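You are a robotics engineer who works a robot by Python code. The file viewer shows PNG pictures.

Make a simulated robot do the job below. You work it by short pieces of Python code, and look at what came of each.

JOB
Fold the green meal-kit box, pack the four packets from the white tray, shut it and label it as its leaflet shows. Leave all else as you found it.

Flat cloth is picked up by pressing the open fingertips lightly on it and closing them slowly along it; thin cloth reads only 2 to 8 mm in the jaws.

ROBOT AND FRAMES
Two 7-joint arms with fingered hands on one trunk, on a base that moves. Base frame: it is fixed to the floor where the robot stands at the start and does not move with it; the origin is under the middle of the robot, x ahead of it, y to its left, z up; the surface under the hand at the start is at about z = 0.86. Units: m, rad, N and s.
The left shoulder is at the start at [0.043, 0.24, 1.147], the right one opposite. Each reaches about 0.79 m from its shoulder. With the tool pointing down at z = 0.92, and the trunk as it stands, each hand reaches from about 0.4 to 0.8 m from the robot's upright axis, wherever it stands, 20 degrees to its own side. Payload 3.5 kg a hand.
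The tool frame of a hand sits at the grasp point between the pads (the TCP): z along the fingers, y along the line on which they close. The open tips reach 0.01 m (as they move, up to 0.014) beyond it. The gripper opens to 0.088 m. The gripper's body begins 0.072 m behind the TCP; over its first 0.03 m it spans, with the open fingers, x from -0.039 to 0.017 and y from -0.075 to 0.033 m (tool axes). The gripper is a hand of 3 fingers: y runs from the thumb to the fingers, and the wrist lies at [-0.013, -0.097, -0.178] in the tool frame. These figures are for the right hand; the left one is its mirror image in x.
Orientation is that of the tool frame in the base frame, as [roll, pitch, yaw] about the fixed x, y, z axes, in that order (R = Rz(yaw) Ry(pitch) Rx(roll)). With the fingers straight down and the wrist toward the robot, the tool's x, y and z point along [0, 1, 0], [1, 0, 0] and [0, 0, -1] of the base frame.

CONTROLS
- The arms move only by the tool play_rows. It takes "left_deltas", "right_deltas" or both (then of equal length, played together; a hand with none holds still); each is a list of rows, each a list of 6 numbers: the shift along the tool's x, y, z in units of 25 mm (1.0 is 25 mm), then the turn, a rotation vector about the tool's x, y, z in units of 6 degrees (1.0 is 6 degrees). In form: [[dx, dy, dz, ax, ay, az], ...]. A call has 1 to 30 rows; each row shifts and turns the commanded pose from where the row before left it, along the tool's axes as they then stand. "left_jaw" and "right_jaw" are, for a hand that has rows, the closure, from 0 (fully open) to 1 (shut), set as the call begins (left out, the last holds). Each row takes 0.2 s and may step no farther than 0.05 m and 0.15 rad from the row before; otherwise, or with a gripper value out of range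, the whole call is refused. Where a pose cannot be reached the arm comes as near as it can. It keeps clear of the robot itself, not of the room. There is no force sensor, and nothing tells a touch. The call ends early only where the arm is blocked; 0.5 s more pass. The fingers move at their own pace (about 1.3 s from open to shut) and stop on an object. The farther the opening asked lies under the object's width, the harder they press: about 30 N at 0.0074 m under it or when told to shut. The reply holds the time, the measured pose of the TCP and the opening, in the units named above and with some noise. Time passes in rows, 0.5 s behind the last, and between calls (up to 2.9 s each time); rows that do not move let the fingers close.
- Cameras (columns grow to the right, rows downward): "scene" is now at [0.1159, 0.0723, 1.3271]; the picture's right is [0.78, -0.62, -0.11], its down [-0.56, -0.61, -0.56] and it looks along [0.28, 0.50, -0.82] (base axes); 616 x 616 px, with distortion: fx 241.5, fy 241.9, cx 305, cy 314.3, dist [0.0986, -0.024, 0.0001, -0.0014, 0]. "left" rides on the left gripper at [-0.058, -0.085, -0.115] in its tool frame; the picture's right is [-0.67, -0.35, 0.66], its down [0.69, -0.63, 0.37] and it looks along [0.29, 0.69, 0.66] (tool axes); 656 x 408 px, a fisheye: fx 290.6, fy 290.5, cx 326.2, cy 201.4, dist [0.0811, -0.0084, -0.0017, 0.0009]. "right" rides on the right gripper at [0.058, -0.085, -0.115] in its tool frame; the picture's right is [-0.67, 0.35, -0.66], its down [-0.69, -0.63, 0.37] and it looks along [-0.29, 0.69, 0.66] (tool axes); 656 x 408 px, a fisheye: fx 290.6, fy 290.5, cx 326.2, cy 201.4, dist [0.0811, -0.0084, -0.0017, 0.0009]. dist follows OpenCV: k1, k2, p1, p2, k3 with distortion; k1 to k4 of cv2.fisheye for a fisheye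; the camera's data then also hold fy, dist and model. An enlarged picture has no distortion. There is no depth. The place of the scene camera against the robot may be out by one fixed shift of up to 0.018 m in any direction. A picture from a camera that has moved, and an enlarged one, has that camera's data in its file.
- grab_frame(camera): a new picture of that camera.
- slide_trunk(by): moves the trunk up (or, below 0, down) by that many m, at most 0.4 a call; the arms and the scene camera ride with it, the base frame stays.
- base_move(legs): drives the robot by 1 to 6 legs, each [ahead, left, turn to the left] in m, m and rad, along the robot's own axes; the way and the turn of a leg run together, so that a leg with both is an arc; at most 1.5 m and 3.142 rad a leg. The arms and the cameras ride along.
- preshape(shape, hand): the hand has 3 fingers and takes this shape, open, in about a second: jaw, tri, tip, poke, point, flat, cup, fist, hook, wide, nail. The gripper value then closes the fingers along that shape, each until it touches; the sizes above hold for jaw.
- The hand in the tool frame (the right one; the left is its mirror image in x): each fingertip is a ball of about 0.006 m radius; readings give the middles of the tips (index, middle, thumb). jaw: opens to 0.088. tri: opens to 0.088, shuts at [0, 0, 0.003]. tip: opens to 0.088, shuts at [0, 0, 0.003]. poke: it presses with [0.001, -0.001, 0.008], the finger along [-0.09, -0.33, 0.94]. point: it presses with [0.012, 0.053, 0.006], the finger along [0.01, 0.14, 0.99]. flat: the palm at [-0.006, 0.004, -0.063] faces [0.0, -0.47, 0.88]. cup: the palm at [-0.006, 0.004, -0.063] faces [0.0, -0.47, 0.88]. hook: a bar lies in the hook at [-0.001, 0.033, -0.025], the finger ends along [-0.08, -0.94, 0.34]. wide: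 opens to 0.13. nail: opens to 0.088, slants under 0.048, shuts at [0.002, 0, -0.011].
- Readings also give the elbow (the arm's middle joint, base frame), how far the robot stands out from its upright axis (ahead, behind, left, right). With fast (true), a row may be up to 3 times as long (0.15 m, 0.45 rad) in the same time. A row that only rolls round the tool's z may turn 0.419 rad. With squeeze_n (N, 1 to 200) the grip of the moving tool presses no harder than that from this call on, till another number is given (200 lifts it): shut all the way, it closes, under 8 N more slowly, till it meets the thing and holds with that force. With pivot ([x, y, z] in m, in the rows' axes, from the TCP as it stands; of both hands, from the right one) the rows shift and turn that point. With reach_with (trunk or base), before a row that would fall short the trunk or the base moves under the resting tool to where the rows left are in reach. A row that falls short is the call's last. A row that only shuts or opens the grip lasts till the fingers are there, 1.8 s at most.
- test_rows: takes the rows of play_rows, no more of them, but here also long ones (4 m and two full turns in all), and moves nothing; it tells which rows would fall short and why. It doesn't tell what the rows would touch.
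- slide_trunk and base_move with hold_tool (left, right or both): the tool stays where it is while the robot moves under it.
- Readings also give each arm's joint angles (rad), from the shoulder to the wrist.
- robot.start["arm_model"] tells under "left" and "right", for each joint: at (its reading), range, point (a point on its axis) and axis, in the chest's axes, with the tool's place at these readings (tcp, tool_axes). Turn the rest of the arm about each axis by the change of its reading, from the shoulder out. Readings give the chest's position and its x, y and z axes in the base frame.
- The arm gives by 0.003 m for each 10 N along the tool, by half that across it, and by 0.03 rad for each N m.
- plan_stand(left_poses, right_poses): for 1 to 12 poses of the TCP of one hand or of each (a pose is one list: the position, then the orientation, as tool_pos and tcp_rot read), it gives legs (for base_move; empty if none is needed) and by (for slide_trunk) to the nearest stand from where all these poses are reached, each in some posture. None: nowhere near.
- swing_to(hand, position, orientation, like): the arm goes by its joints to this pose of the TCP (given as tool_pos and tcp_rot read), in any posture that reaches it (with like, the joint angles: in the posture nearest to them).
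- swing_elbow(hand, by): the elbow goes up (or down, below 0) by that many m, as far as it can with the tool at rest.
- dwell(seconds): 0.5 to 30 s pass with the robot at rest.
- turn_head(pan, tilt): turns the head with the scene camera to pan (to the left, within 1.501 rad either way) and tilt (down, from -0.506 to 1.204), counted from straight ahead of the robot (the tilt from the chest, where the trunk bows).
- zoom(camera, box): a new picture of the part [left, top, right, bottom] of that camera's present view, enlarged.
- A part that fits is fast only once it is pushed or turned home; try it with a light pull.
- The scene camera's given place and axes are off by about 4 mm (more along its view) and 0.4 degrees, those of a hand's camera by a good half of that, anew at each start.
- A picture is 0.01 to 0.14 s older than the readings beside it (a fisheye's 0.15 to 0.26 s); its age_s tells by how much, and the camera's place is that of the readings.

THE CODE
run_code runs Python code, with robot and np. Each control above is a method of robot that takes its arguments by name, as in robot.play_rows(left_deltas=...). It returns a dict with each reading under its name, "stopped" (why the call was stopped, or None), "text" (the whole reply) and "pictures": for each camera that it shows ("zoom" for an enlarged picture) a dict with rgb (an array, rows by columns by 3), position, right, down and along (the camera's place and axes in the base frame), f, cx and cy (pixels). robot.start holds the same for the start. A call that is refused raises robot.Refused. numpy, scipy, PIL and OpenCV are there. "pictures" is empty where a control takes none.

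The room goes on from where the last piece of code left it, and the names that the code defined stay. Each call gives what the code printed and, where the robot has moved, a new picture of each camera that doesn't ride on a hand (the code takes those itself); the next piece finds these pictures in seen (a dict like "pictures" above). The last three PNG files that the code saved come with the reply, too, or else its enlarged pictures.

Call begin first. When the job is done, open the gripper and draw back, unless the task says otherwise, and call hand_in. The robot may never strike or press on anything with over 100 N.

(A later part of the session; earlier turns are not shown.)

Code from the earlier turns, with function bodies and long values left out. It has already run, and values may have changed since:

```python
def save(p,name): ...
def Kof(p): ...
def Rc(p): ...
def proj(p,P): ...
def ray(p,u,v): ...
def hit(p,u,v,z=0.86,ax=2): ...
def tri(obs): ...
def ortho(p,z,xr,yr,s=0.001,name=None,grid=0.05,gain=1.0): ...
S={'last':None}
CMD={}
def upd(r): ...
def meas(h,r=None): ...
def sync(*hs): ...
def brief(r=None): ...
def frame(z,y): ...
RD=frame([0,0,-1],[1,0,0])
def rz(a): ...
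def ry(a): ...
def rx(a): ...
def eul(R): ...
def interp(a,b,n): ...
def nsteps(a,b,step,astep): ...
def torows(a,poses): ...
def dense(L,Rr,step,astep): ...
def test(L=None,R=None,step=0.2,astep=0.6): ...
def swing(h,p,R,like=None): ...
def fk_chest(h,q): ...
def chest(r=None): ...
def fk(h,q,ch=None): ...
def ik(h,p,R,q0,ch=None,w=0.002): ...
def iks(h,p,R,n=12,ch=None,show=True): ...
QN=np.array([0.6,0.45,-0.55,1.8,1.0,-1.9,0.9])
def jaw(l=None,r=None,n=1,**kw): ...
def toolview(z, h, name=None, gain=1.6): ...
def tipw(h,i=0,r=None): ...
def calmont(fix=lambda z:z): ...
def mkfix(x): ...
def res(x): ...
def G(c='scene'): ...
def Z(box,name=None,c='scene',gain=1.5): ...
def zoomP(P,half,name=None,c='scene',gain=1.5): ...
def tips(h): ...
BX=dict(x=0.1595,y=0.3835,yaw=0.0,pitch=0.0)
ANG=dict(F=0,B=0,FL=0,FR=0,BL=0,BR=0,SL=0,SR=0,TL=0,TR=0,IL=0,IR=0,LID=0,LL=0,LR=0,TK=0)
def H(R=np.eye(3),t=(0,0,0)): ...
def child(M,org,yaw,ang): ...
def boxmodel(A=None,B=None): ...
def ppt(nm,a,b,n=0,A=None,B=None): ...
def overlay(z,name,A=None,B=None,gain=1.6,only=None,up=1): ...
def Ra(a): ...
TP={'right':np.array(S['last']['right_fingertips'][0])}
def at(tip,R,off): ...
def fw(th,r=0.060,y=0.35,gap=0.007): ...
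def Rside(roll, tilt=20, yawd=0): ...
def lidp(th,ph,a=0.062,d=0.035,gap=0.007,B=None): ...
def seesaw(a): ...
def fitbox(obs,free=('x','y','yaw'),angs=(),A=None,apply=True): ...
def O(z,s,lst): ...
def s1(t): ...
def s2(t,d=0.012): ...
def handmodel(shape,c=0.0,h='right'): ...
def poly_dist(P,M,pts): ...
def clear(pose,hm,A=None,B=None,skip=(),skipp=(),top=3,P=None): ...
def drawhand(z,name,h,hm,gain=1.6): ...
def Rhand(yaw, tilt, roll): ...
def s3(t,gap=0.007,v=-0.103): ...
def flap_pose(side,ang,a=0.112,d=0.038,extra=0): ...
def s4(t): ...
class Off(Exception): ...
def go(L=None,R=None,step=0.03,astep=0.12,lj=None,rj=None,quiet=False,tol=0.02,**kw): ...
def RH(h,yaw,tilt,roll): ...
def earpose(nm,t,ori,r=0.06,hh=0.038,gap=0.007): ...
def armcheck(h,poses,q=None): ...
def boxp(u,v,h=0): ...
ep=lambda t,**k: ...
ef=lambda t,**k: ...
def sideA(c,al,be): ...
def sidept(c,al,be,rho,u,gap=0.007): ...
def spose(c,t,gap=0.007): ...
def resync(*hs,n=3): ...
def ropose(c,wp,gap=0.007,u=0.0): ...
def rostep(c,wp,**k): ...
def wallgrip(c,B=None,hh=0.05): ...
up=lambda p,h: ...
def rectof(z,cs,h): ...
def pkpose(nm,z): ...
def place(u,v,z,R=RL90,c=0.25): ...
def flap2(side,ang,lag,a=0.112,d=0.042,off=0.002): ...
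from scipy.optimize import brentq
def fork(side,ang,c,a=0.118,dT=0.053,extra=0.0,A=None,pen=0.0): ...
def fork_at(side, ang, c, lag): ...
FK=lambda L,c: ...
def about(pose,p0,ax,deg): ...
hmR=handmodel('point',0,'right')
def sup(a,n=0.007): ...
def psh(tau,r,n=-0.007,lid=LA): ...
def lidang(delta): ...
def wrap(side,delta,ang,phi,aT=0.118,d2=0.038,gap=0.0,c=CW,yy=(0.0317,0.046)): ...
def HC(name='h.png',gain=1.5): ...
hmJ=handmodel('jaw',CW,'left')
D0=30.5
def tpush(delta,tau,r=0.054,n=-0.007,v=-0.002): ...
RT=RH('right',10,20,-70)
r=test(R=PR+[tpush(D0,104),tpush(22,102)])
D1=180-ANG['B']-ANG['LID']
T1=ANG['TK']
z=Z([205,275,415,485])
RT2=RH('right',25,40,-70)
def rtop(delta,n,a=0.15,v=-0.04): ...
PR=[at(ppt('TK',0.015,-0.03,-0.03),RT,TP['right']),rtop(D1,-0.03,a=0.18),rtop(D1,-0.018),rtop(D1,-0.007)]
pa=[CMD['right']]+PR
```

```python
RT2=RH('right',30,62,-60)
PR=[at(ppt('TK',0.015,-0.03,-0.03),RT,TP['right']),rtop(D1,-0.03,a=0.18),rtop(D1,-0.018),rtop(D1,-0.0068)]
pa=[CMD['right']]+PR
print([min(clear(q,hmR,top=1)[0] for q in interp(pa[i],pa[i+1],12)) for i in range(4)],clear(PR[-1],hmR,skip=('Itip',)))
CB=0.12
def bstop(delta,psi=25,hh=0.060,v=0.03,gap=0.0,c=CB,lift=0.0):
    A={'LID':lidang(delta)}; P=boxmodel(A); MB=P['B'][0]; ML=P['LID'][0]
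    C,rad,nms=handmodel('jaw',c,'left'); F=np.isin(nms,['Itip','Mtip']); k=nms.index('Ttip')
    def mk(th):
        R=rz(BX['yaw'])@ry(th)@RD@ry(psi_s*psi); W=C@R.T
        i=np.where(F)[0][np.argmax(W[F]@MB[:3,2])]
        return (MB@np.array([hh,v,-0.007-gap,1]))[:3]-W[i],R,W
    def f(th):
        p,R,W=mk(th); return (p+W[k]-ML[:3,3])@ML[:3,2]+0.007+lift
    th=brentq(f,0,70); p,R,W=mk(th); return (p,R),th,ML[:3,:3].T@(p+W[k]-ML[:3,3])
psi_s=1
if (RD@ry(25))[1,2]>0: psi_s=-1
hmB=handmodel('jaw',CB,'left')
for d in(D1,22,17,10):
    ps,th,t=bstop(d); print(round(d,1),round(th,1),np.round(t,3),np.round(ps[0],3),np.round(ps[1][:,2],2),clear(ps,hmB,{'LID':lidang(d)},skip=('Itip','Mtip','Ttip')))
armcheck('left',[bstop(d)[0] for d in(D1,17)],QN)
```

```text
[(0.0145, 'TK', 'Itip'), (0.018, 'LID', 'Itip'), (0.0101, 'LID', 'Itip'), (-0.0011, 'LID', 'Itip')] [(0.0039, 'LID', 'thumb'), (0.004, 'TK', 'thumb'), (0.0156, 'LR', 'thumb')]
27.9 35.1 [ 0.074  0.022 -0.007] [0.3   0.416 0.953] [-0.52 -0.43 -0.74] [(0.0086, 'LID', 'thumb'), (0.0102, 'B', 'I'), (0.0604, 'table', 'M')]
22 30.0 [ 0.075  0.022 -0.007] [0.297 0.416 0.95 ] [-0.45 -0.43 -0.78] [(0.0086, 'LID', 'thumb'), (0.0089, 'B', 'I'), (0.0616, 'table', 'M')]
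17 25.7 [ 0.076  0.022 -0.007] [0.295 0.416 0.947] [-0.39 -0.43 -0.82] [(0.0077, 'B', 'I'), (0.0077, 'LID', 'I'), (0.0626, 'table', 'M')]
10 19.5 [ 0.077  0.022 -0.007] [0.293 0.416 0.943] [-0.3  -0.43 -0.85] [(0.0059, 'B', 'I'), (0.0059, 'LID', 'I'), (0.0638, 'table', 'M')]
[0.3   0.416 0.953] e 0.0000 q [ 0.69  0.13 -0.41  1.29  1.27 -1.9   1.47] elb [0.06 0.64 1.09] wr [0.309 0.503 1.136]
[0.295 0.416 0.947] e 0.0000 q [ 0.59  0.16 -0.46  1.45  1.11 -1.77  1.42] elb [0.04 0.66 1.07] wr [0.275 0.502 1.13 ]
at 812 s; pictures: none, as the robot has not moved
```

```python
go(R=PR[:2],step=0.02,astep=0.09,quiet=True); go(R=PR[2:],step=0.007)
b0=bstop(D1,gap=0.005,lift=0.004)[0]
PL=[(CMD['left'][0]+[0.005,0.01,0.025],CMD['left'][1]),(b0[0]+[0.01,0.06,0.075],b0[1]),up(b0,0.045),b0]
pa=[CMD['left']]+PL
print([min(clear(q,hmB if i else hmJ,top=1)[0] for q in interp(pa[i],pa[i+1],12)) for i in range(4)])
r=test(L=PL+[bstop(17)[0]])
if 'every row' in r['text']:
    go(L=PL[:1],step=0.01,quiet=True)
    go(L=PL[1:3],step=0.02,astep=0.09,lj=CB)
    z=Z([205,265,415,475]); overlay(z,'a.png',only=('LID','TK','F'),up=1.5)
    print(tips('left'))
```

```text
l [0.2264 0.5128 0.9933] err [0.9 2.  0.1] aerr 0.008 w 0.0453 z [ 0.3  -0.27 -0.91] y [ 0.14 -0.94  0.33] elb [0.05 0.87 1.28] q [ 1.09  1.16 -1.62  2.02  1.2  -0.05 -0.27]
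r [0.2131 0.2999 1.0076] err [ 2.7 -0.   1.8] aerr 0.003 w 0.0001 z [ 0.41  0.24 -0.88] y [-0.06  0.97  0.23] elb [-0.03 -0.06  1.13] q [ 0.37  0.9  -0.67  2.11  1.48 -0.88 -0.68]
[(0.0025, 'LID', 'Itip'), (0.0273, 'LID', 'Ttip'), (0.0253, 'LID', 'Mtip'), (0.004, 'LID', 'Ttip')]
every row is in reach
left fingertips at the last pose, as now bent (base frame): [[0.321, 0.411, 0.934], [0.318, 0.424, 0.929], [0.268, 0.415, 0.957]]
l [0.3047 0.4177 0.9999] err [-0.7  1.6  1.4] aerr 0.013 w 0.0783 z [-0.53 -0.43 -0.73] y [ 0.81 -0.   -0.59] elb [0.15 0.73 1.27] q [ 1.33  0.62 -1.5   1.38  1.93 -1.08  1.51]
r [0.2131 0.2995 1.0075] err [ 2.7 -0.4  1.7] aerr 0.002 w 0.0805 z [ 0.4   0.24 -0.88] y [-0.06  0.97  0.24] elb [-0.03 -0.06  1.13] q [ 0.37  0.9  -0.67  2.11  1.48 -0.88 -0.68]
[[0.3403, 0.4112, 0.9727], [0.3363, 0.4239, 0.969], [0.2664, 0.4169, 1.0254]]
at 825 s; pictures: scene, a.png
```

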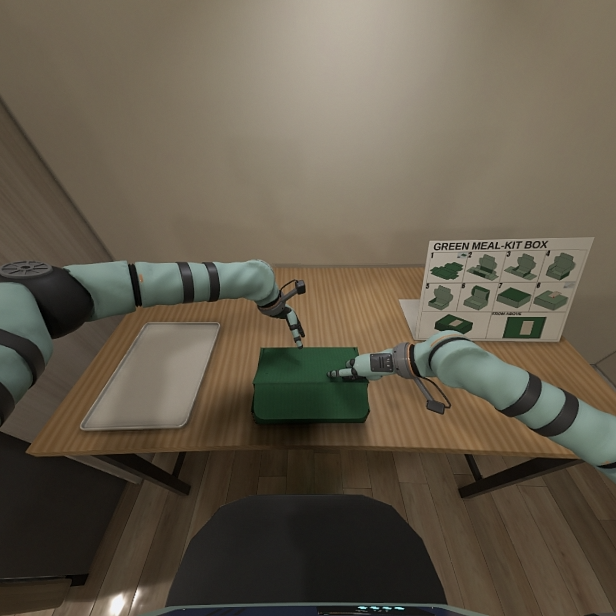

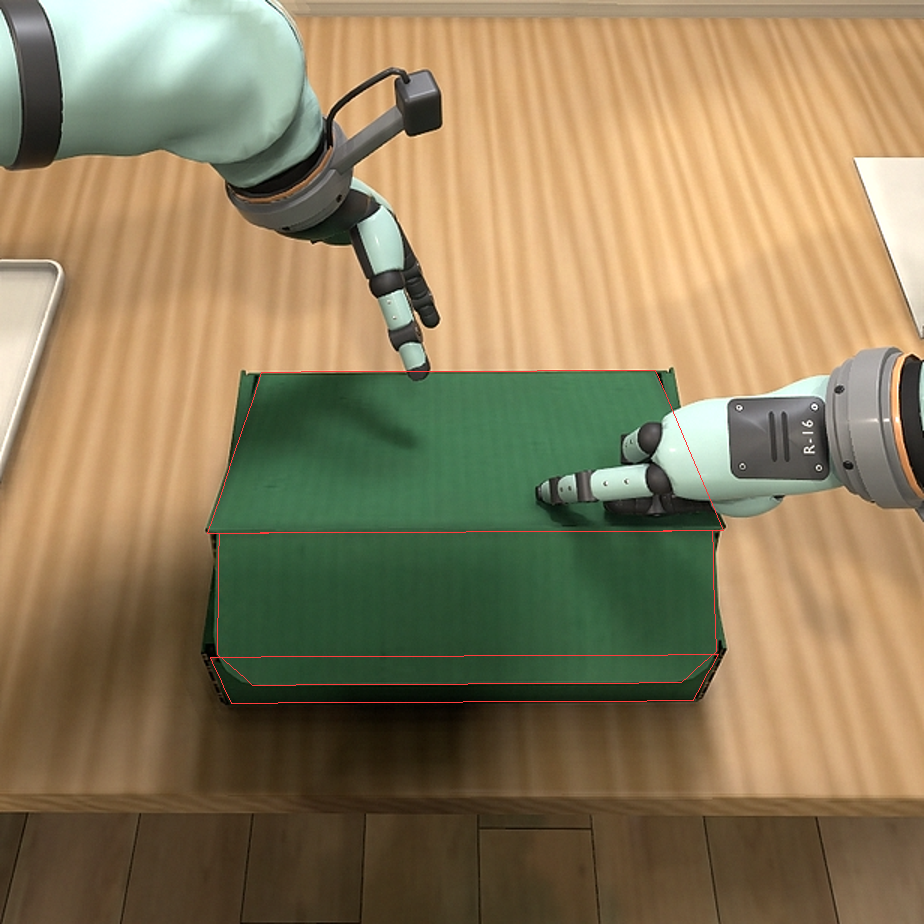

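```python
go(L=[b0],step=0.012,quiet=True); go(L=[bstop(D1,gap=0.0,lift=-0.001)[0]],step=0.004,quiet=True)
PR=[rtop(D1,-0.03),rtop(D1,-0.035,a=0.18),at(ppt('TK',0.015,-0.03,-0.03),RT,TP['right']),tpush(D1,64,n=-0.022)]
go(R=PR[:1],step=0.008,quiet=True); go(R=PR[1:],step=0.02,astep=0.09,quiet=True)
z=Z([205,265,415,475]); overlay(z,'b.png',only=('LID','TK','F'),up=1.2)
go(R=[tpush(D1,64,n=-0.011)]+[tpush(D1,t) for t in(70,80,90,97)],step=0.006)
z=Z([205,265,415,475]); overlay(z,'a.png',A={'TK':97},only=('LID','TK','F'),up=1.5); HC()
print(tips('left'),tips('right')[0])
```

```text
l [0.3    0.4169 0.9537] err [0.5 0.8 1.2] aerr 0.010 w 0.0784 z [-0.51 -0.43 -0.74] y [ 0.82 -0.   -0.57] elb [0.15 0.72 1.25] q [ 1.26  0.57 -1.52  1.34  1.82 -0.99  1.49]
r [0.1576 0.3364 0.9643] err [0.7 0.4 2.7] aerr 0.009 w 0.0804 z [ 0.93  0.17 -0.34] y [-0.05  0.94  0.32] elb [-0.2   0.02  1.05] q [-0.24  0.56 -0.71  2.09  0.34 -0.03 -1.17]
[[0.3362, 0.4104, 0.9273], [0.3327, 0.4238, 0.9228], [0.2607, 0.4157, 0.9776]] [0.1492, 0.3909, 0.9712]
at 834 s; pictures: scene, b.png, a.png, h.png
```

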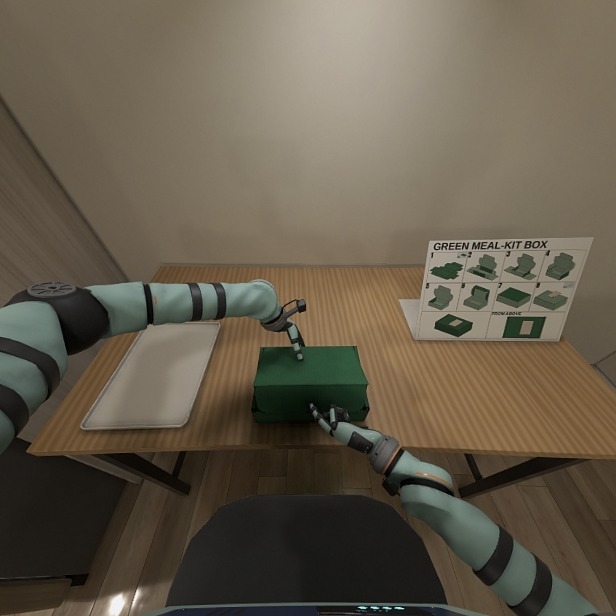

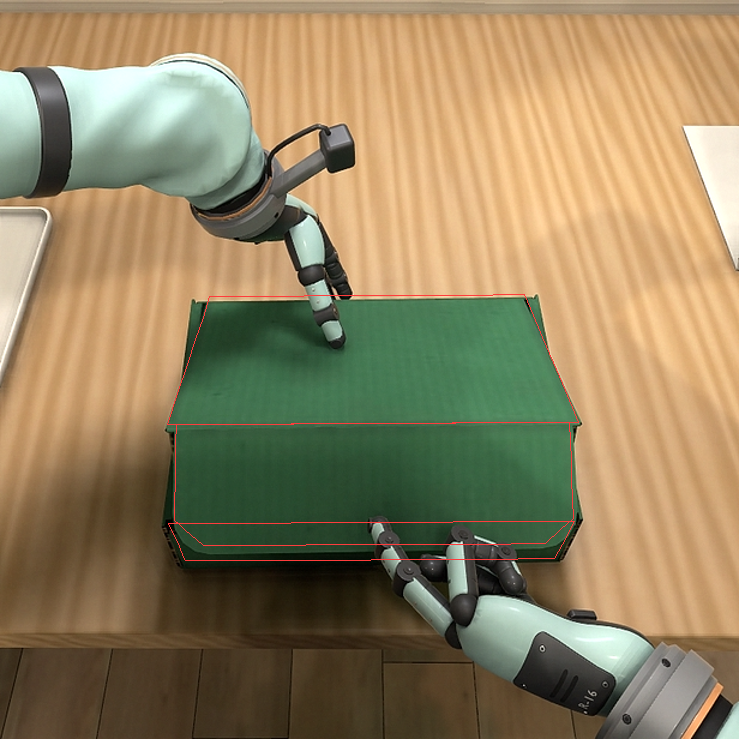

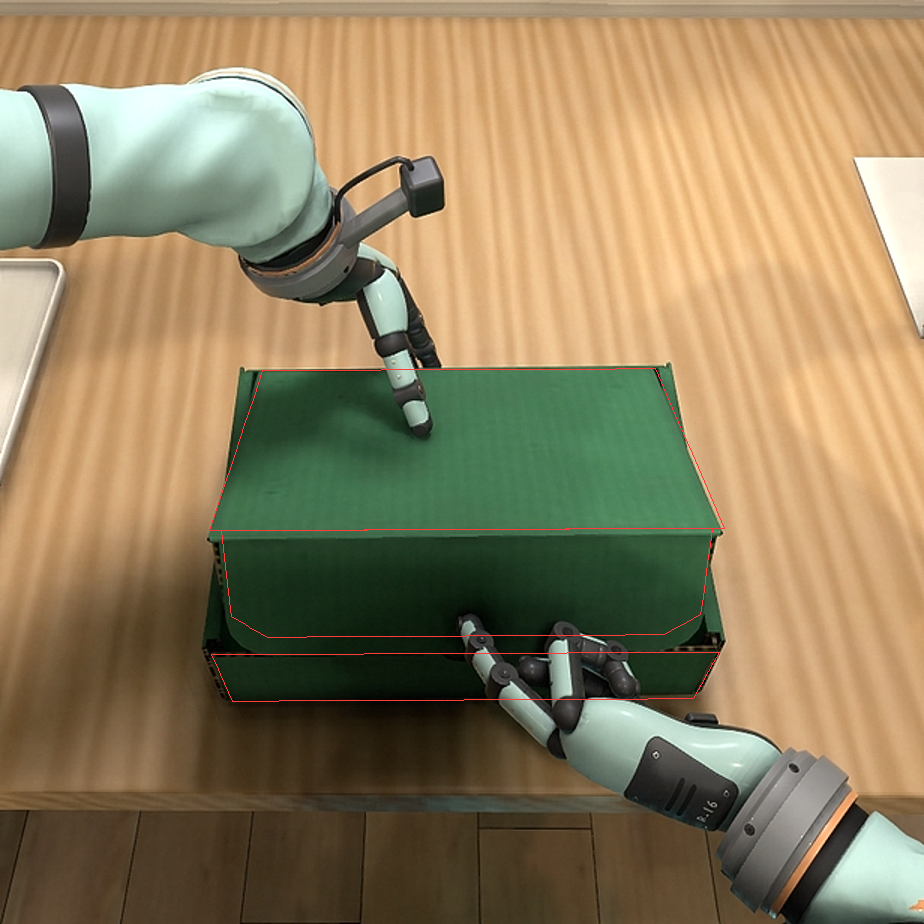

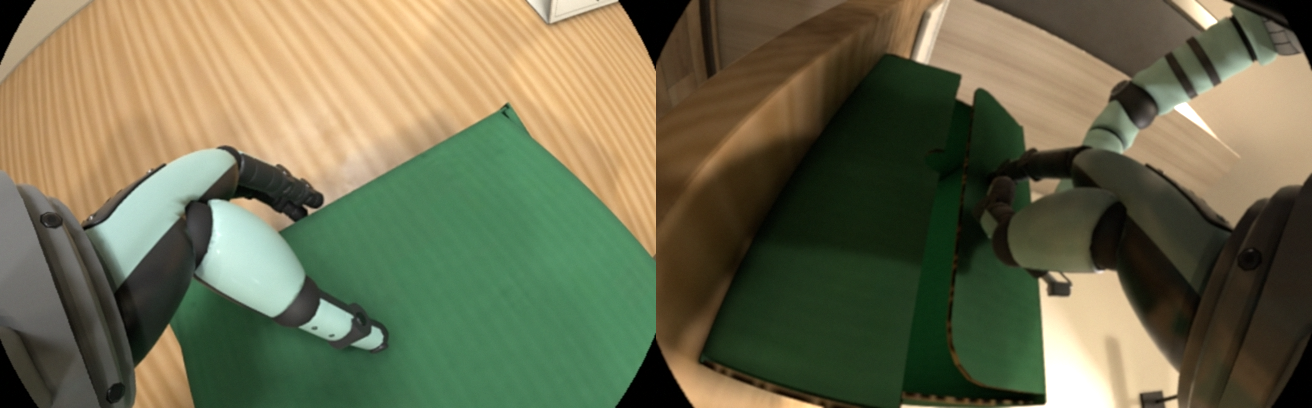

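```python
zr=Z([180,40,420,408],None,'right')
print(zr['rgb'].shape)
A_,B_=fitbox(O(z,1.5,[('F',0,-0.130,229,702),('F',0,0.130,695,698),('LID',0,0.1225,257,370),('LID',0,-0.1225,658,367),('TK',0.069,0.1,270,651),('TK',0.069,-0.1,668,648),('LID',0.169,0.1225,210,540),('LID',0.169,-0.1225,720,535)]),angs=('B','LID','TK'),A={'TK':90},apply=False)
print(180-A_['B']-A_['LID'])
overlay(zr,'r.png',A=A_,B=B_,only=('LID','TK','F'),gain=3,up=1.5)
print('tuck tip',ppt('TK',0.069,0,0,A_,B_),'wall top',ppt('F',0.074,0,0,A_,B_))
```

```text
(656, 656, 3)
{'x': 0.2383, 'y': 0.3928, 'yaw': 0.7716} {'B': 88.7, 'LID': 65.3, 'TK': 90.4} res mm [ 2.2  0.5 -0.9 -0.1  3.1  0.4 -2.5  0.2 -1.8  0.3 -1.5 -0.2  0.3 -0.
  1.2  0. ]
26.040460843189777
tuck tip [0.14523136 0.39150899 0.94899268] wall top [0.14805795 0.39154705 0.93592957]
at 834 s; pictures: r.png
```

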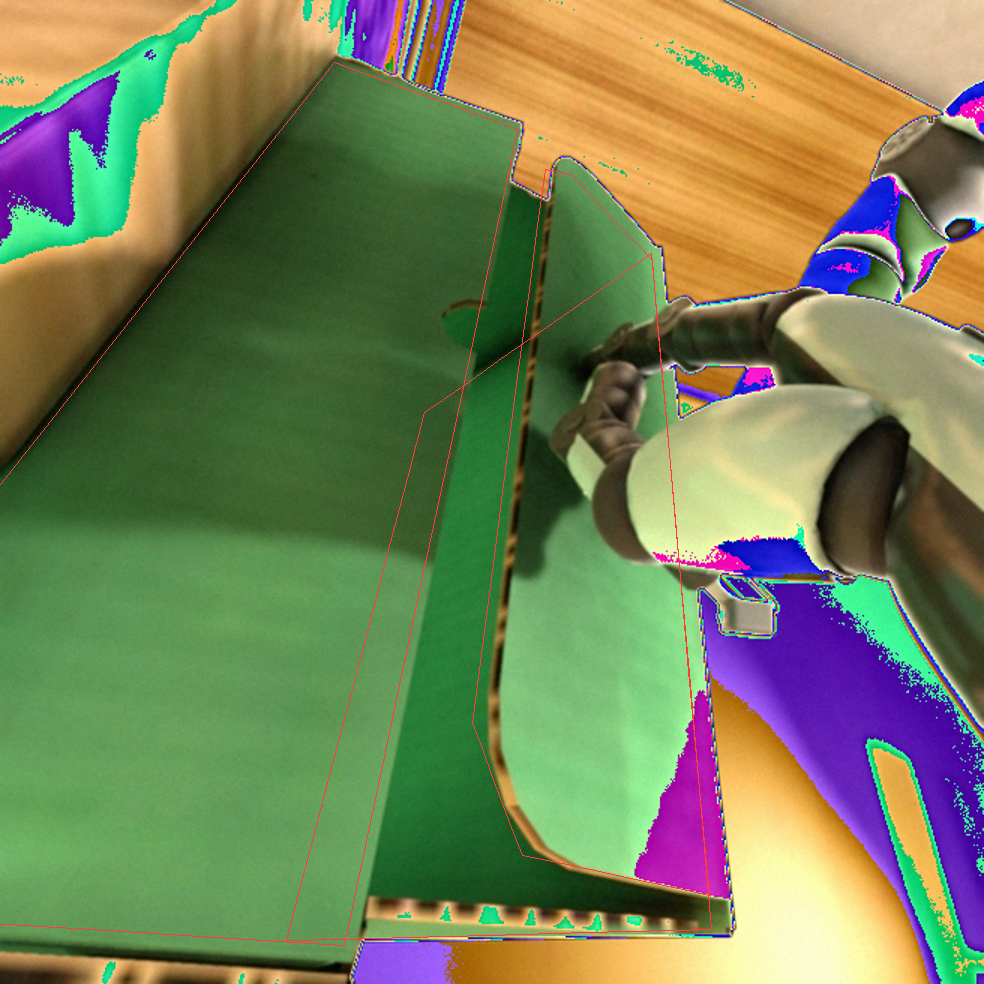

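```python
BX.update(x=B_['x'],y=B_['y'],yaw=B_['yaw']); ANG.update(B=A_['B'],LID=A_['LID'])
go(R=[(CMD['right'][0]+[0.0095,0,-0.002],RT)],step=0.004)
z=Z([205,265,415,475]); overlay(z,'a.png',A={'TK':101},only=('LID','TK','F'),up=1.5)
zr=Z([180,40,420,408],None,'right'); overlay(zr,'r.png',A={'TK':101},only=('TK','F'),gain=2.2,up=1.2)
print(tips('right')[0])
```

```text
l [0.3    0.417  0.9542] err [0.5 0.9 1.7] aerr 0.010 w 0.079 z [-0.51 -0.43 -0.75] y [ 0.83 -0.   -0.56] elb [0.15 0.72 1.25] q [ 1.26  0.57 -1.52  1.34  1.82 -0.99  1.49]
r [0.1663 0.3357 0.96  ] err [-0.1 -0.3  0.4] aerr 0.010 w 0.0001 z [ 0.93  0.17 -0.34] y [-0.05  0.94  0.33] elb [-0.2   0.02  1.05] q [-0.21  0.56 -0.72  2.06  0.34 -0.02 -1.16]
[0.1586, 0.3884, 0.9669]
at 835 s; pictures: scene, a.png, r.png
```

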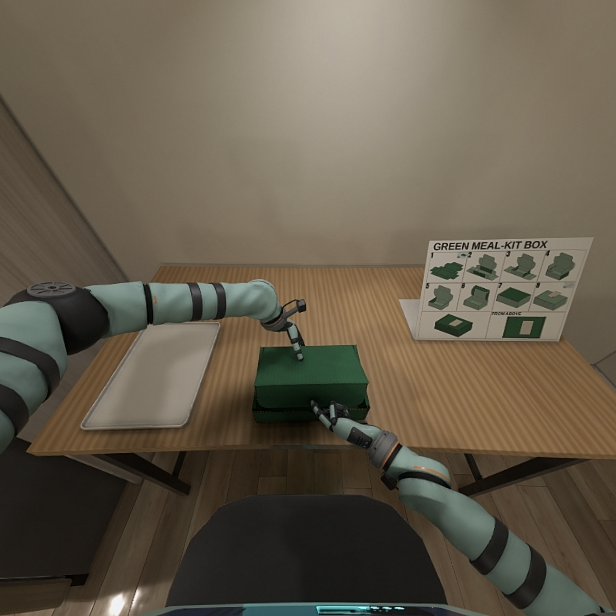

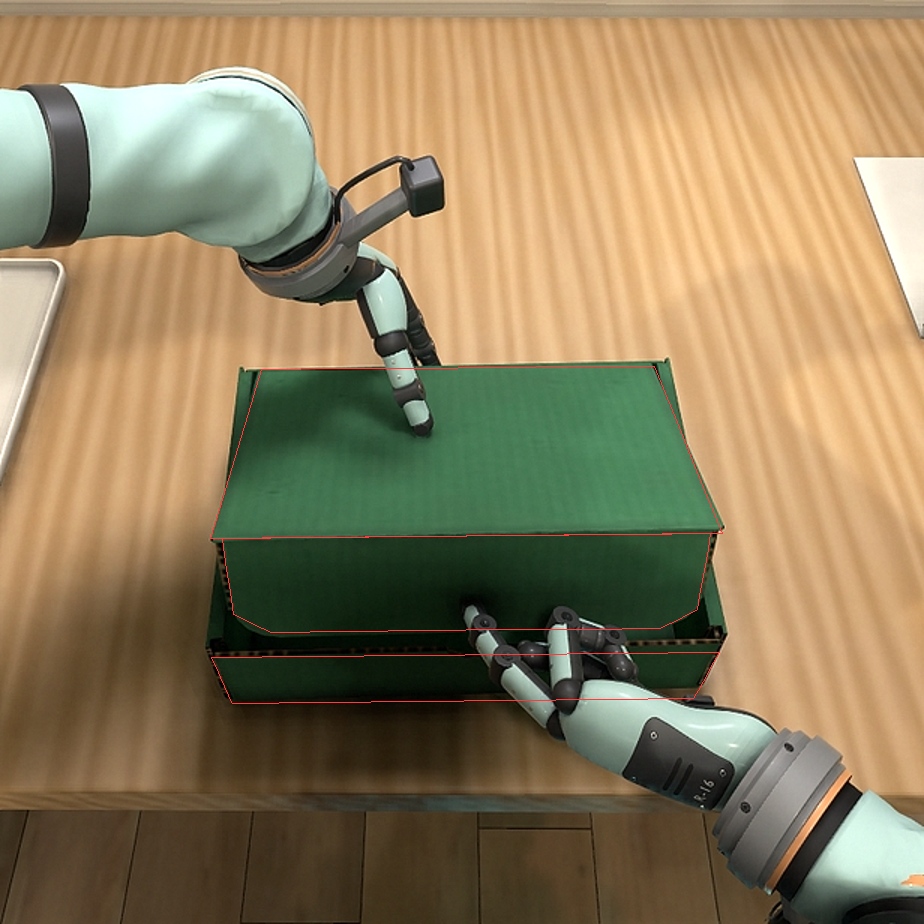

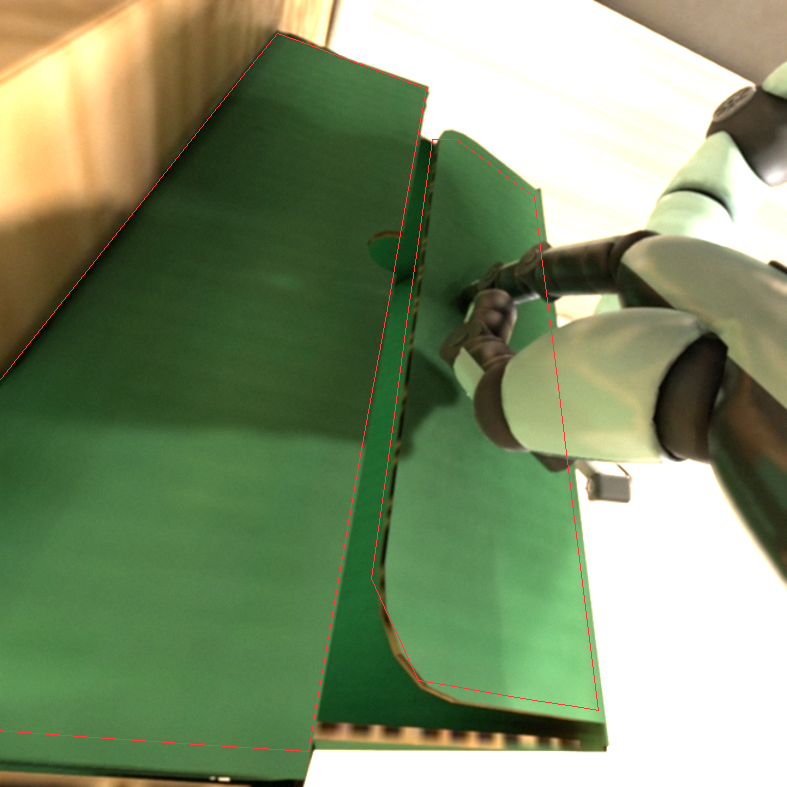

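```python
go(R=[(CMD['right'][0]+[0.004,0,-0.001],RT)],step=0.004)
z=Z([245,370,375,435],'z.png',gain=2.5); print(z['rgb'].shape)
zr=Z([180,40,420,408],None,'right')
overlay(z,'a.png',A={'TK':103},only=('TK','F'),gain=2.5,up=1.5)
```

```text
l [0.3004 0.4171 0.9543] err [0.9 1.  1.8] aerr 0.010 w 0.0785 z [-0.51 -0.43 -0.75] y [ 0.82 -0.   -0.57] elb [0.15 0.72 1.25] q [ 1.26  0.57 -1.52  1.34  1.82 -0.99  1.49]
r [0.1683 0.3357 0.9592] err [-2.1 -0.3  0.6] aerr 0.008 w 0.0807 z [ 0.93  0.17 -0.34] y [-0.05  0.95  0.32] elb [-0.19  0.02  1.05] q [-0.2   0.56 -0.72  2.05  0.34 -0.02 -1.15]
(616, 616, 3)
at 836 s; pictures: scene, z.png, a.png
```

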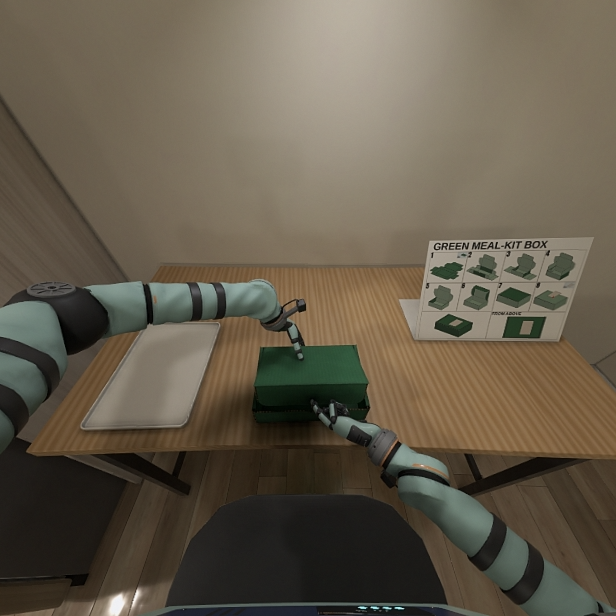

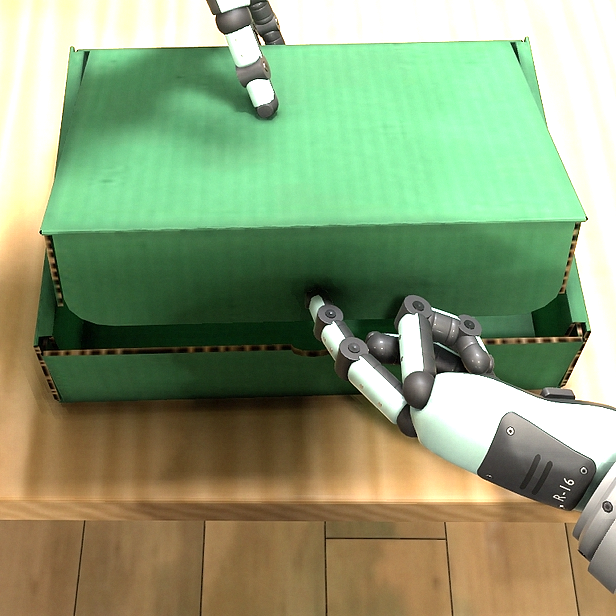

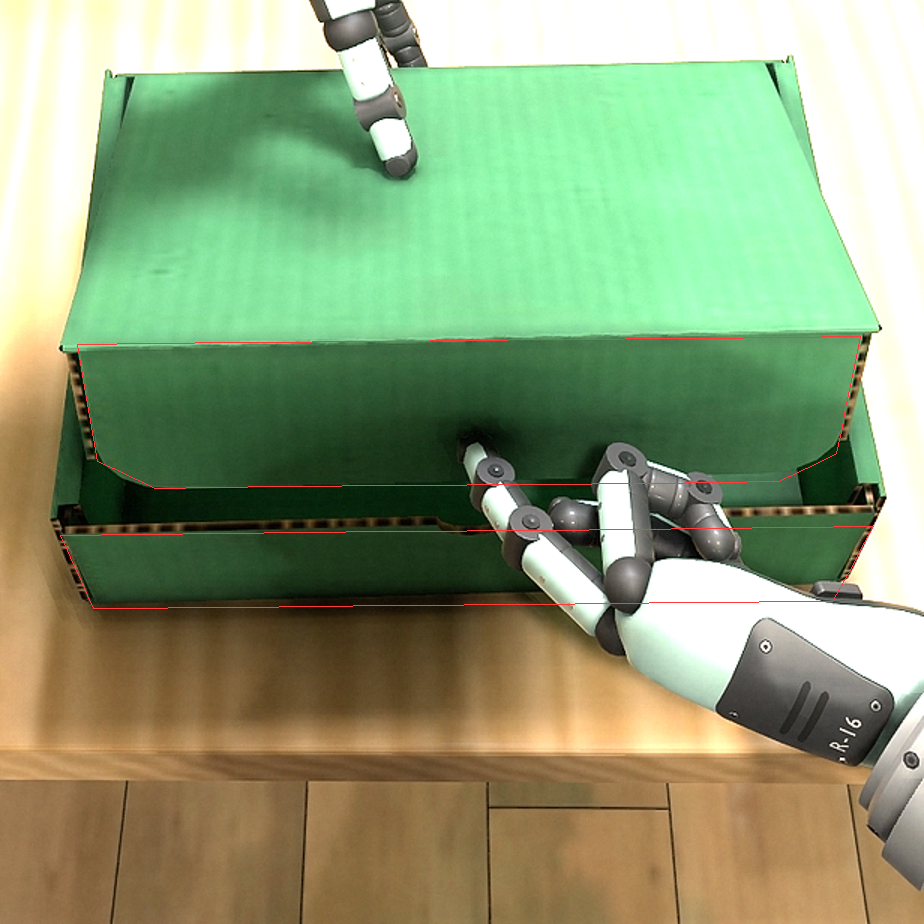

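```python
ANG['F']=89.5; BX['yaw']=1.2
hp=ppt('LID',0,0); hax=boxmodel()['LID'][0][:3,1]
t0=CMD['right'][0]+RT@TP['right']
seqR=[];seqL=[]
for k,(dd,dl) in enumerate(((2,24.5),(4,22.5),(6,20.5))):
    t=about((t0,RT),hp,hax,-dd)[0]+[0.0003*k,0,0]; seqR.append(at(t,RT,TP['right'])); seqL.append(bstop(dl,gap=-0.0005,lift=-0.001)[0])
    print(np.round(t,4),clear(seqR[-1],hmR,{'LID':lidang(26-dd),'TK':103},skipp=('TK',),top=2))
go(seqL,seqR,step=0.004)
z=Z([245,370,375,435]); overlay(z,'a.png',A={'LID':lidang(20),'TK':103},only=('TK','F'),gain=2.2,up=1.5)
zr=Z([180,40,420,408],'r.png','right',gain=2.0)
```

```text
[0.163  0.3896 0.9593] [(0.0123, 'F', 'thumb'), (0.0295, 'LID', 'M')]
[0.1626 0.3896 0.9536] [(0.0088, 'F', 'thumb'), (0.0285, 'LID', 'M')]
[0.1625 0.3896 0.9478] [(0.0053, 'F', 'Ttip'), (0.0275, 'LID', 'M')]
l [0.299  0.4171 0.9513] err [ 2.3 -0.   2.6] aerr 0.009 w 0.0751 z [-0.42 -0.43 -0.8 ] y [ 0.88  0.01 -0.47] elb [0.14 0.73 1.25] q [ 1.26  0.61 -1.56  1.45  1.61 -0.9   1.62]
r [0.1691 0.3359 0.9413] err [ 0.1 -0.  -0.1] aerr 0.008 w 0.0807 z [ 0.93  0.17 -0.34] y [-0.05  0.95  0.32] elb [-0.19  0.02  1.04] q [-0.19  0.56 -0.74  1.98  0.32  0.05 -1.17]
at 838 s; pictures: scene, a.png, r.png
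```

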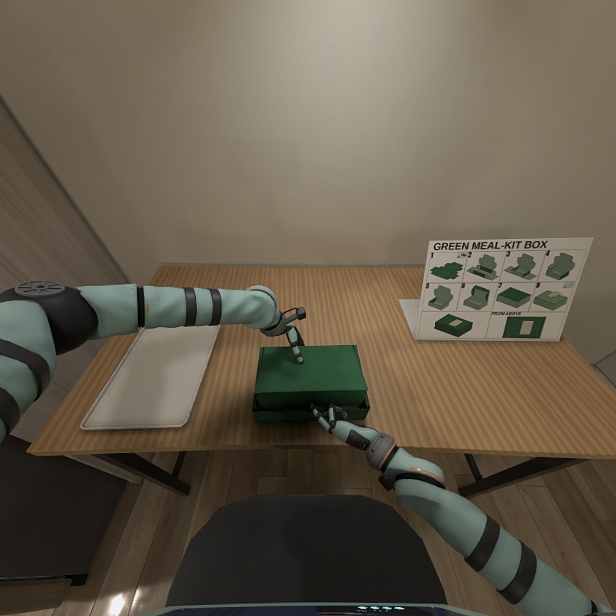

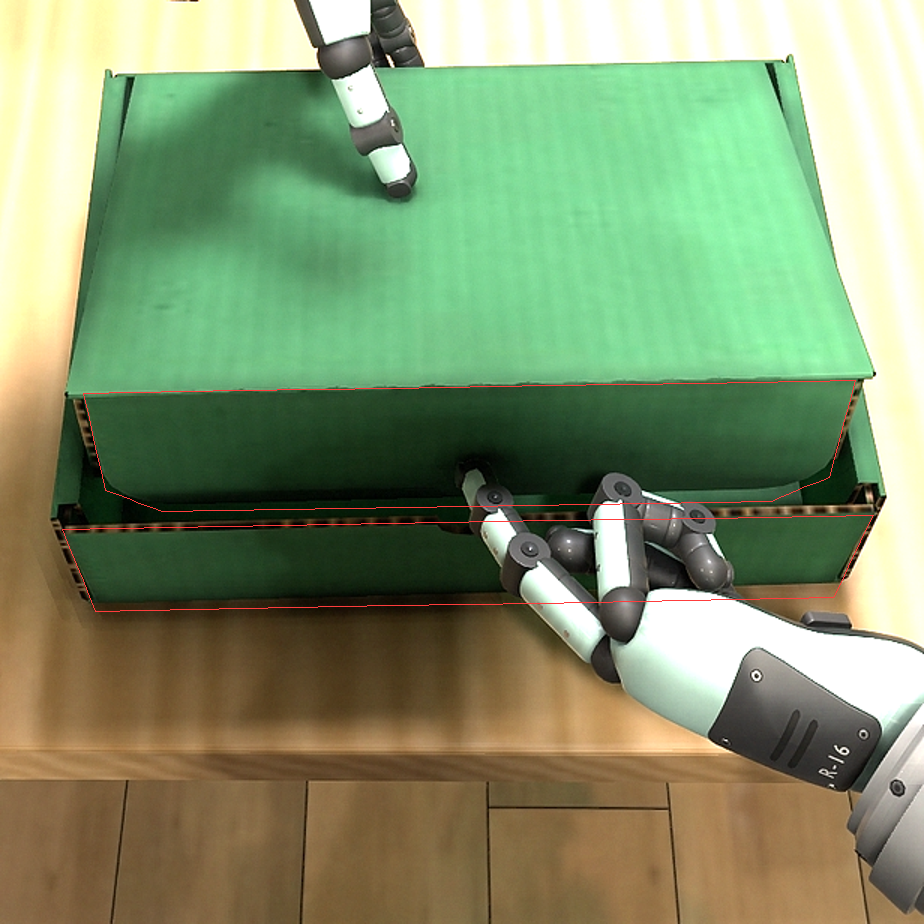

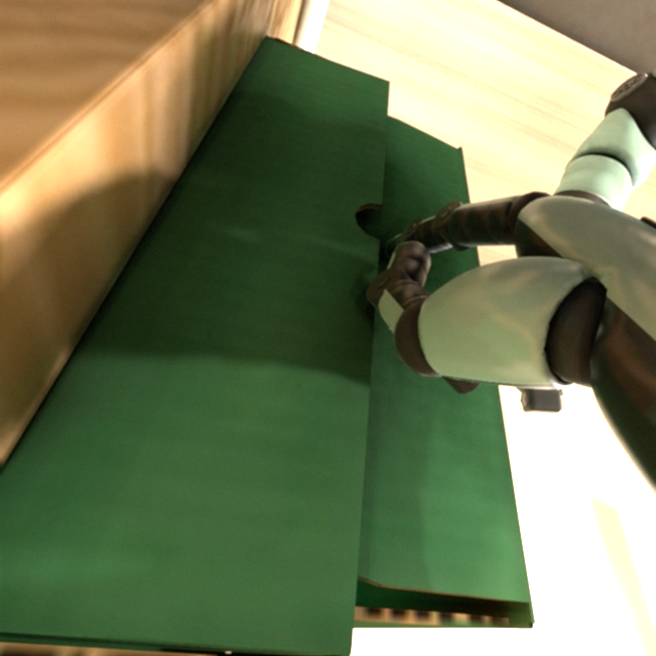

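```python
p=CMD['right'][0]
go([bstop(d,gap=-0.0005,lift=-0.001)[0] for d in(18.5,17,15.5,14)],[(p+[0,0,-0.001],RT),(p+[-0.002,0,-0.001],RT),(p+[-0.006,0,0],RT),(p+[-0.012,0,0.002],RT)],step=0.004)
go(R=[(p+[-0.035,0,0.015],RT)],step=0.012,quiet=True)
z=Z([245,370,375,435]); overlay(z,'a.png',A={'LID':lidang(15),'TK':97},only=('LID','F'),gain=2.2,up=1.5)
zr=Z([180,40,420,408],'r.png','right',gain=2.0)
```

```text
l [0.2948 0.4185 0.9483] err [0.6 1.5 3.3] aerr 0.009 w 0.076 z [-0.35 -0.43 -0.83] y [ 0.92  0.01 -0.39] elb [0.14 0.73 1.25] q [ 1.25  0.63 -1.58  1.54  1.39 -0.86  1.78]
r [0.1586 0.3362 0.9429] err [ 1.6  0.3 -0.5] aerr 0.001 w 0.0807 z [ 0.93  0.16 -0.34] y [-0.04  0.95  0.32] elb [-0.2   0.02  1.04] q [-0.23  0.55 -0.73  2.01  0.3   0.04 -1.18]
at 841 s; pictures: scene, a.png, r.png
```

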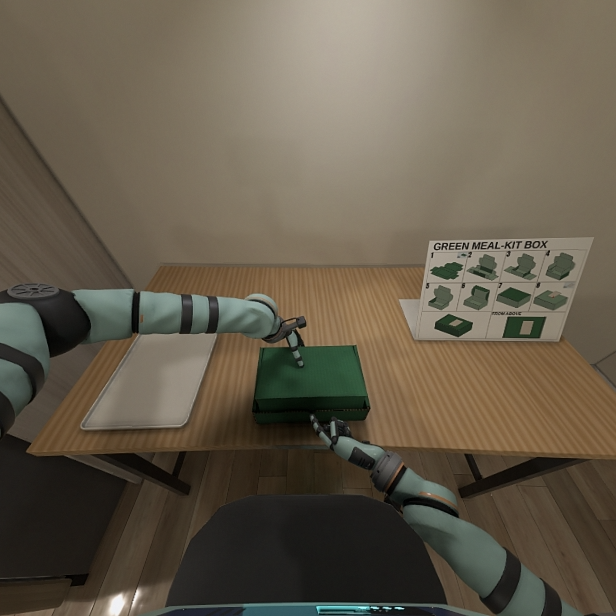

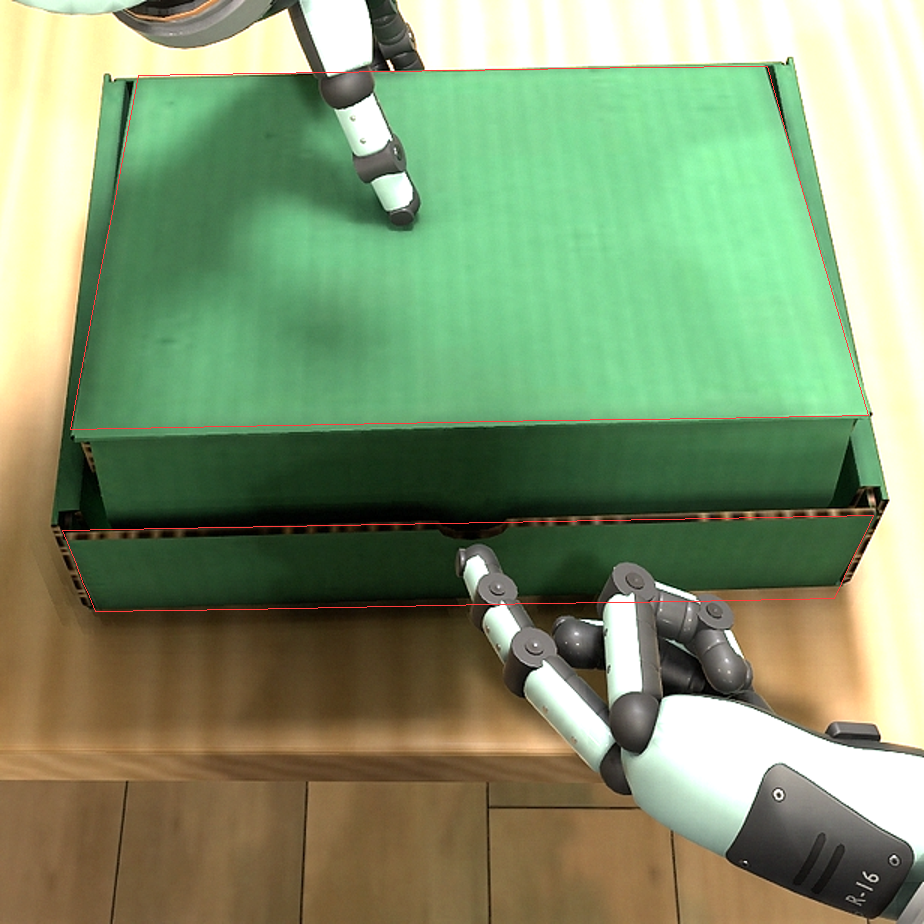

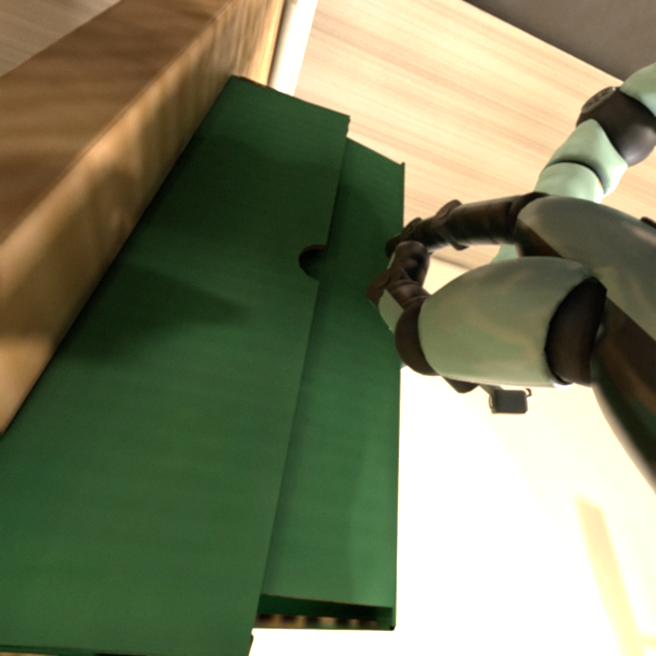

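```python
ANG.update(LID=lidang(14),TK=97)
rt=lambda d,n,a=0.15: rtop(d,n,a,v=-0.012)
PR=[(CMD['right'][0]+[0,0,0.035],RT),rt(14,-0.035,0.175),rt(14,-0.016)]
pa=[CMD['right']]+PR
print([min(clear(q,hmR,top=1)[0] for q in interp(pa[i],pa[i+1],12)) for i in range(3)])
go(R=PR,step=0.02,astep=0.09,quiet=True)
go(R=[rt(14,-0.007),rt(10,-0.007),rt(6,-0.007),rt(3,-0.007)],step=0.005)
go(L=[(CMD['left'][0]+[0.004,0,0.004],CMD['left'][1]),(CMD['left'][0]+[0.012,0,0.04],CMD['left'][1]),(CMD['left'][0]+[0.0,0.14,0.09],CMD['left'][1])],step=0.02,quiet=True)
z=Z([245,330,375,435]); overlay(z,'a.png',A={'LID':lidang(3)},only=('LID','F'),gain=1.8,up=1.5)
print(tips('right')[0]); HC()
```

```text
[(0.0261, 'TK', 'Itip'), (0.0231, 'LID', 'Itip'), (0.0079, 'LID', 'Itip')]
l [0.2957 0.4175 0.9456] err [1.5 0.5 0.6] aerr 0.007 w 0.0787 z [-0.34 -0.43 -0.84] y [ 0.92  0.01 -0.39] elb [0.14 0.74 1.25] q [ 1.24  0.63 -1.58  1.54  1.37 -0.86  1.79]
r [0.1912 0.3261 0.9454] err [-0.5 -1.3  0.9] aerr 0.003 w 0.0807 z [ 0.41  0.24 -0.88] y [-0.06  0.97  0.24] elb [-0.06 -0.02  1.09] q [ 0.24  0.74 -0.71  2.03  1.31 -0.85 -0.77]
[0.1774, 0.3791, 0.9518]
at 850 s; pictures: scene, a.png, h.png
```

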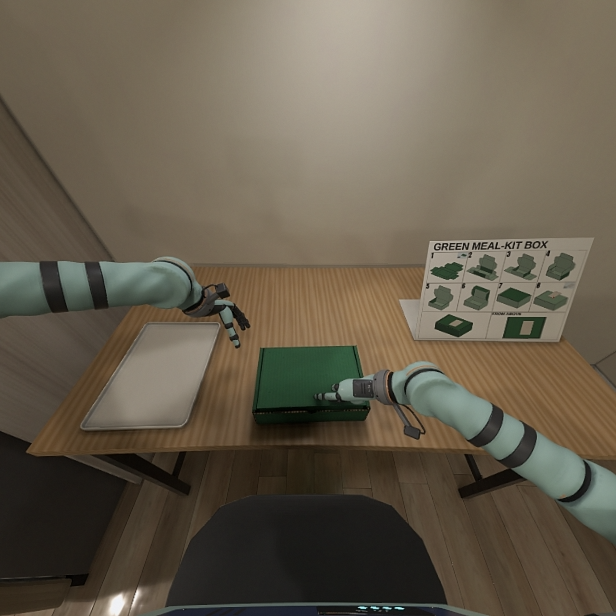

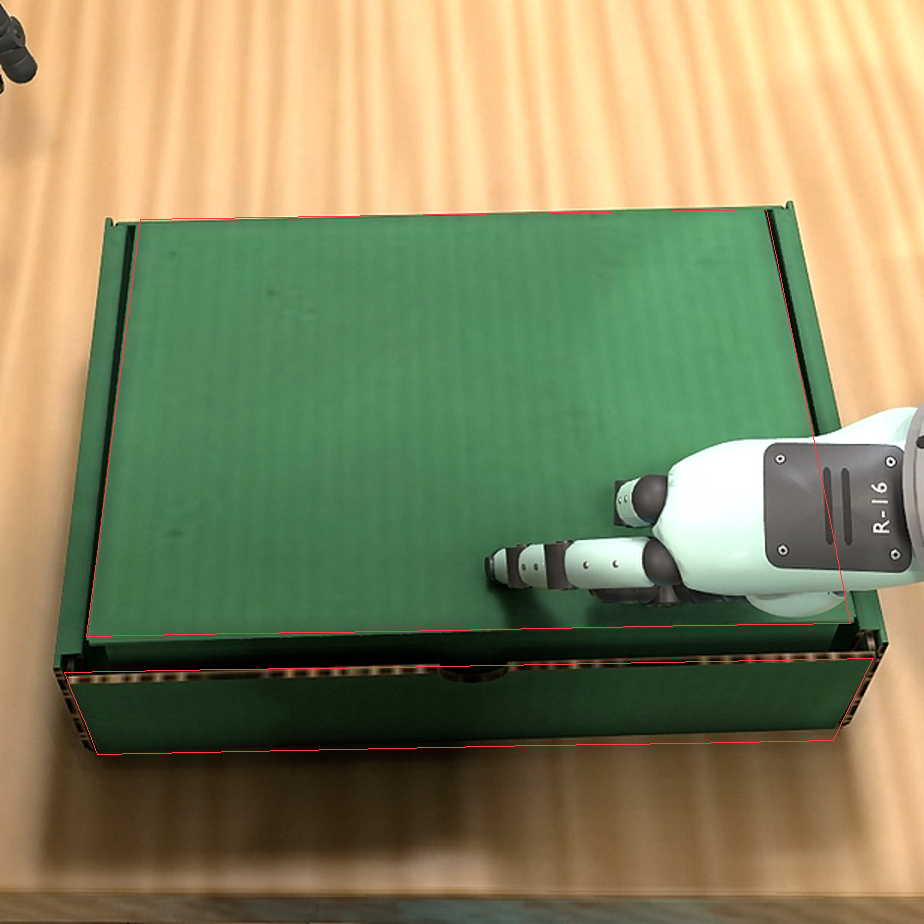

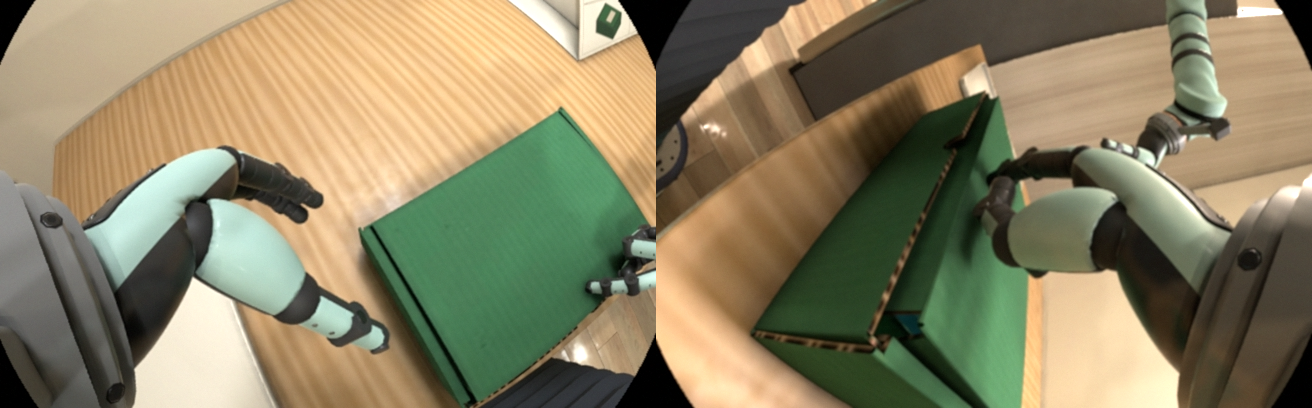

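```python
go(R=[rt(1,-0.007),rt(-0.8,-0.007)],step=0.003); print(tips('right')[0])
z=Z([245,330,375,435]); overlay(z,'b.png',A={'LID':lidang(0)},only=('LID','F'),gain=1.8,up=1.2); 
zr=Z([100,60,420,380],'r0.png','right',gain=1.8)
go(R=[rt(-0.8,-0.012),rt(-0.8,-0.03)],step=0.004,quiet=True)
upd(robot.dwell(seconds=3))
zr=Z([100,60,420,380],'r.png','right',gain=1.8)
z=Z([245,330,375,435]); overlay(z,'a.png',A={'LID':lidang(0)},only=('LID','F'),gain=1.8,up=1.2)
```

```text
l [0.2953 0.5577 1.0338] err [ 1.1  0.7 -1.2] aerr 0.007 w 0.0787 z [-0.34 -0.43 -0.84] y [ 0.92  0.01 -0.39] elb [0.09 0.84 1.32] q [ 1.3   1.11 -1.52  1.8   1.69 -0.89  1.46]
r [0.1911 0.3272 0.9364] err [ 0.  -0.2  1.9] aerr 0.003 w 0.0 z [ 0.4   0.24 -0.88] y [-0.06  0.97  0.24] elb [-0.06 -0.02  1.08] q [ 0.24  0.73 -0.72  2.    1.32 -0.83 -0.81]
[0.1779, 0.3789, 0.9441]
at 856 s; pictures: scene, r0.png, r.png, a.png
```

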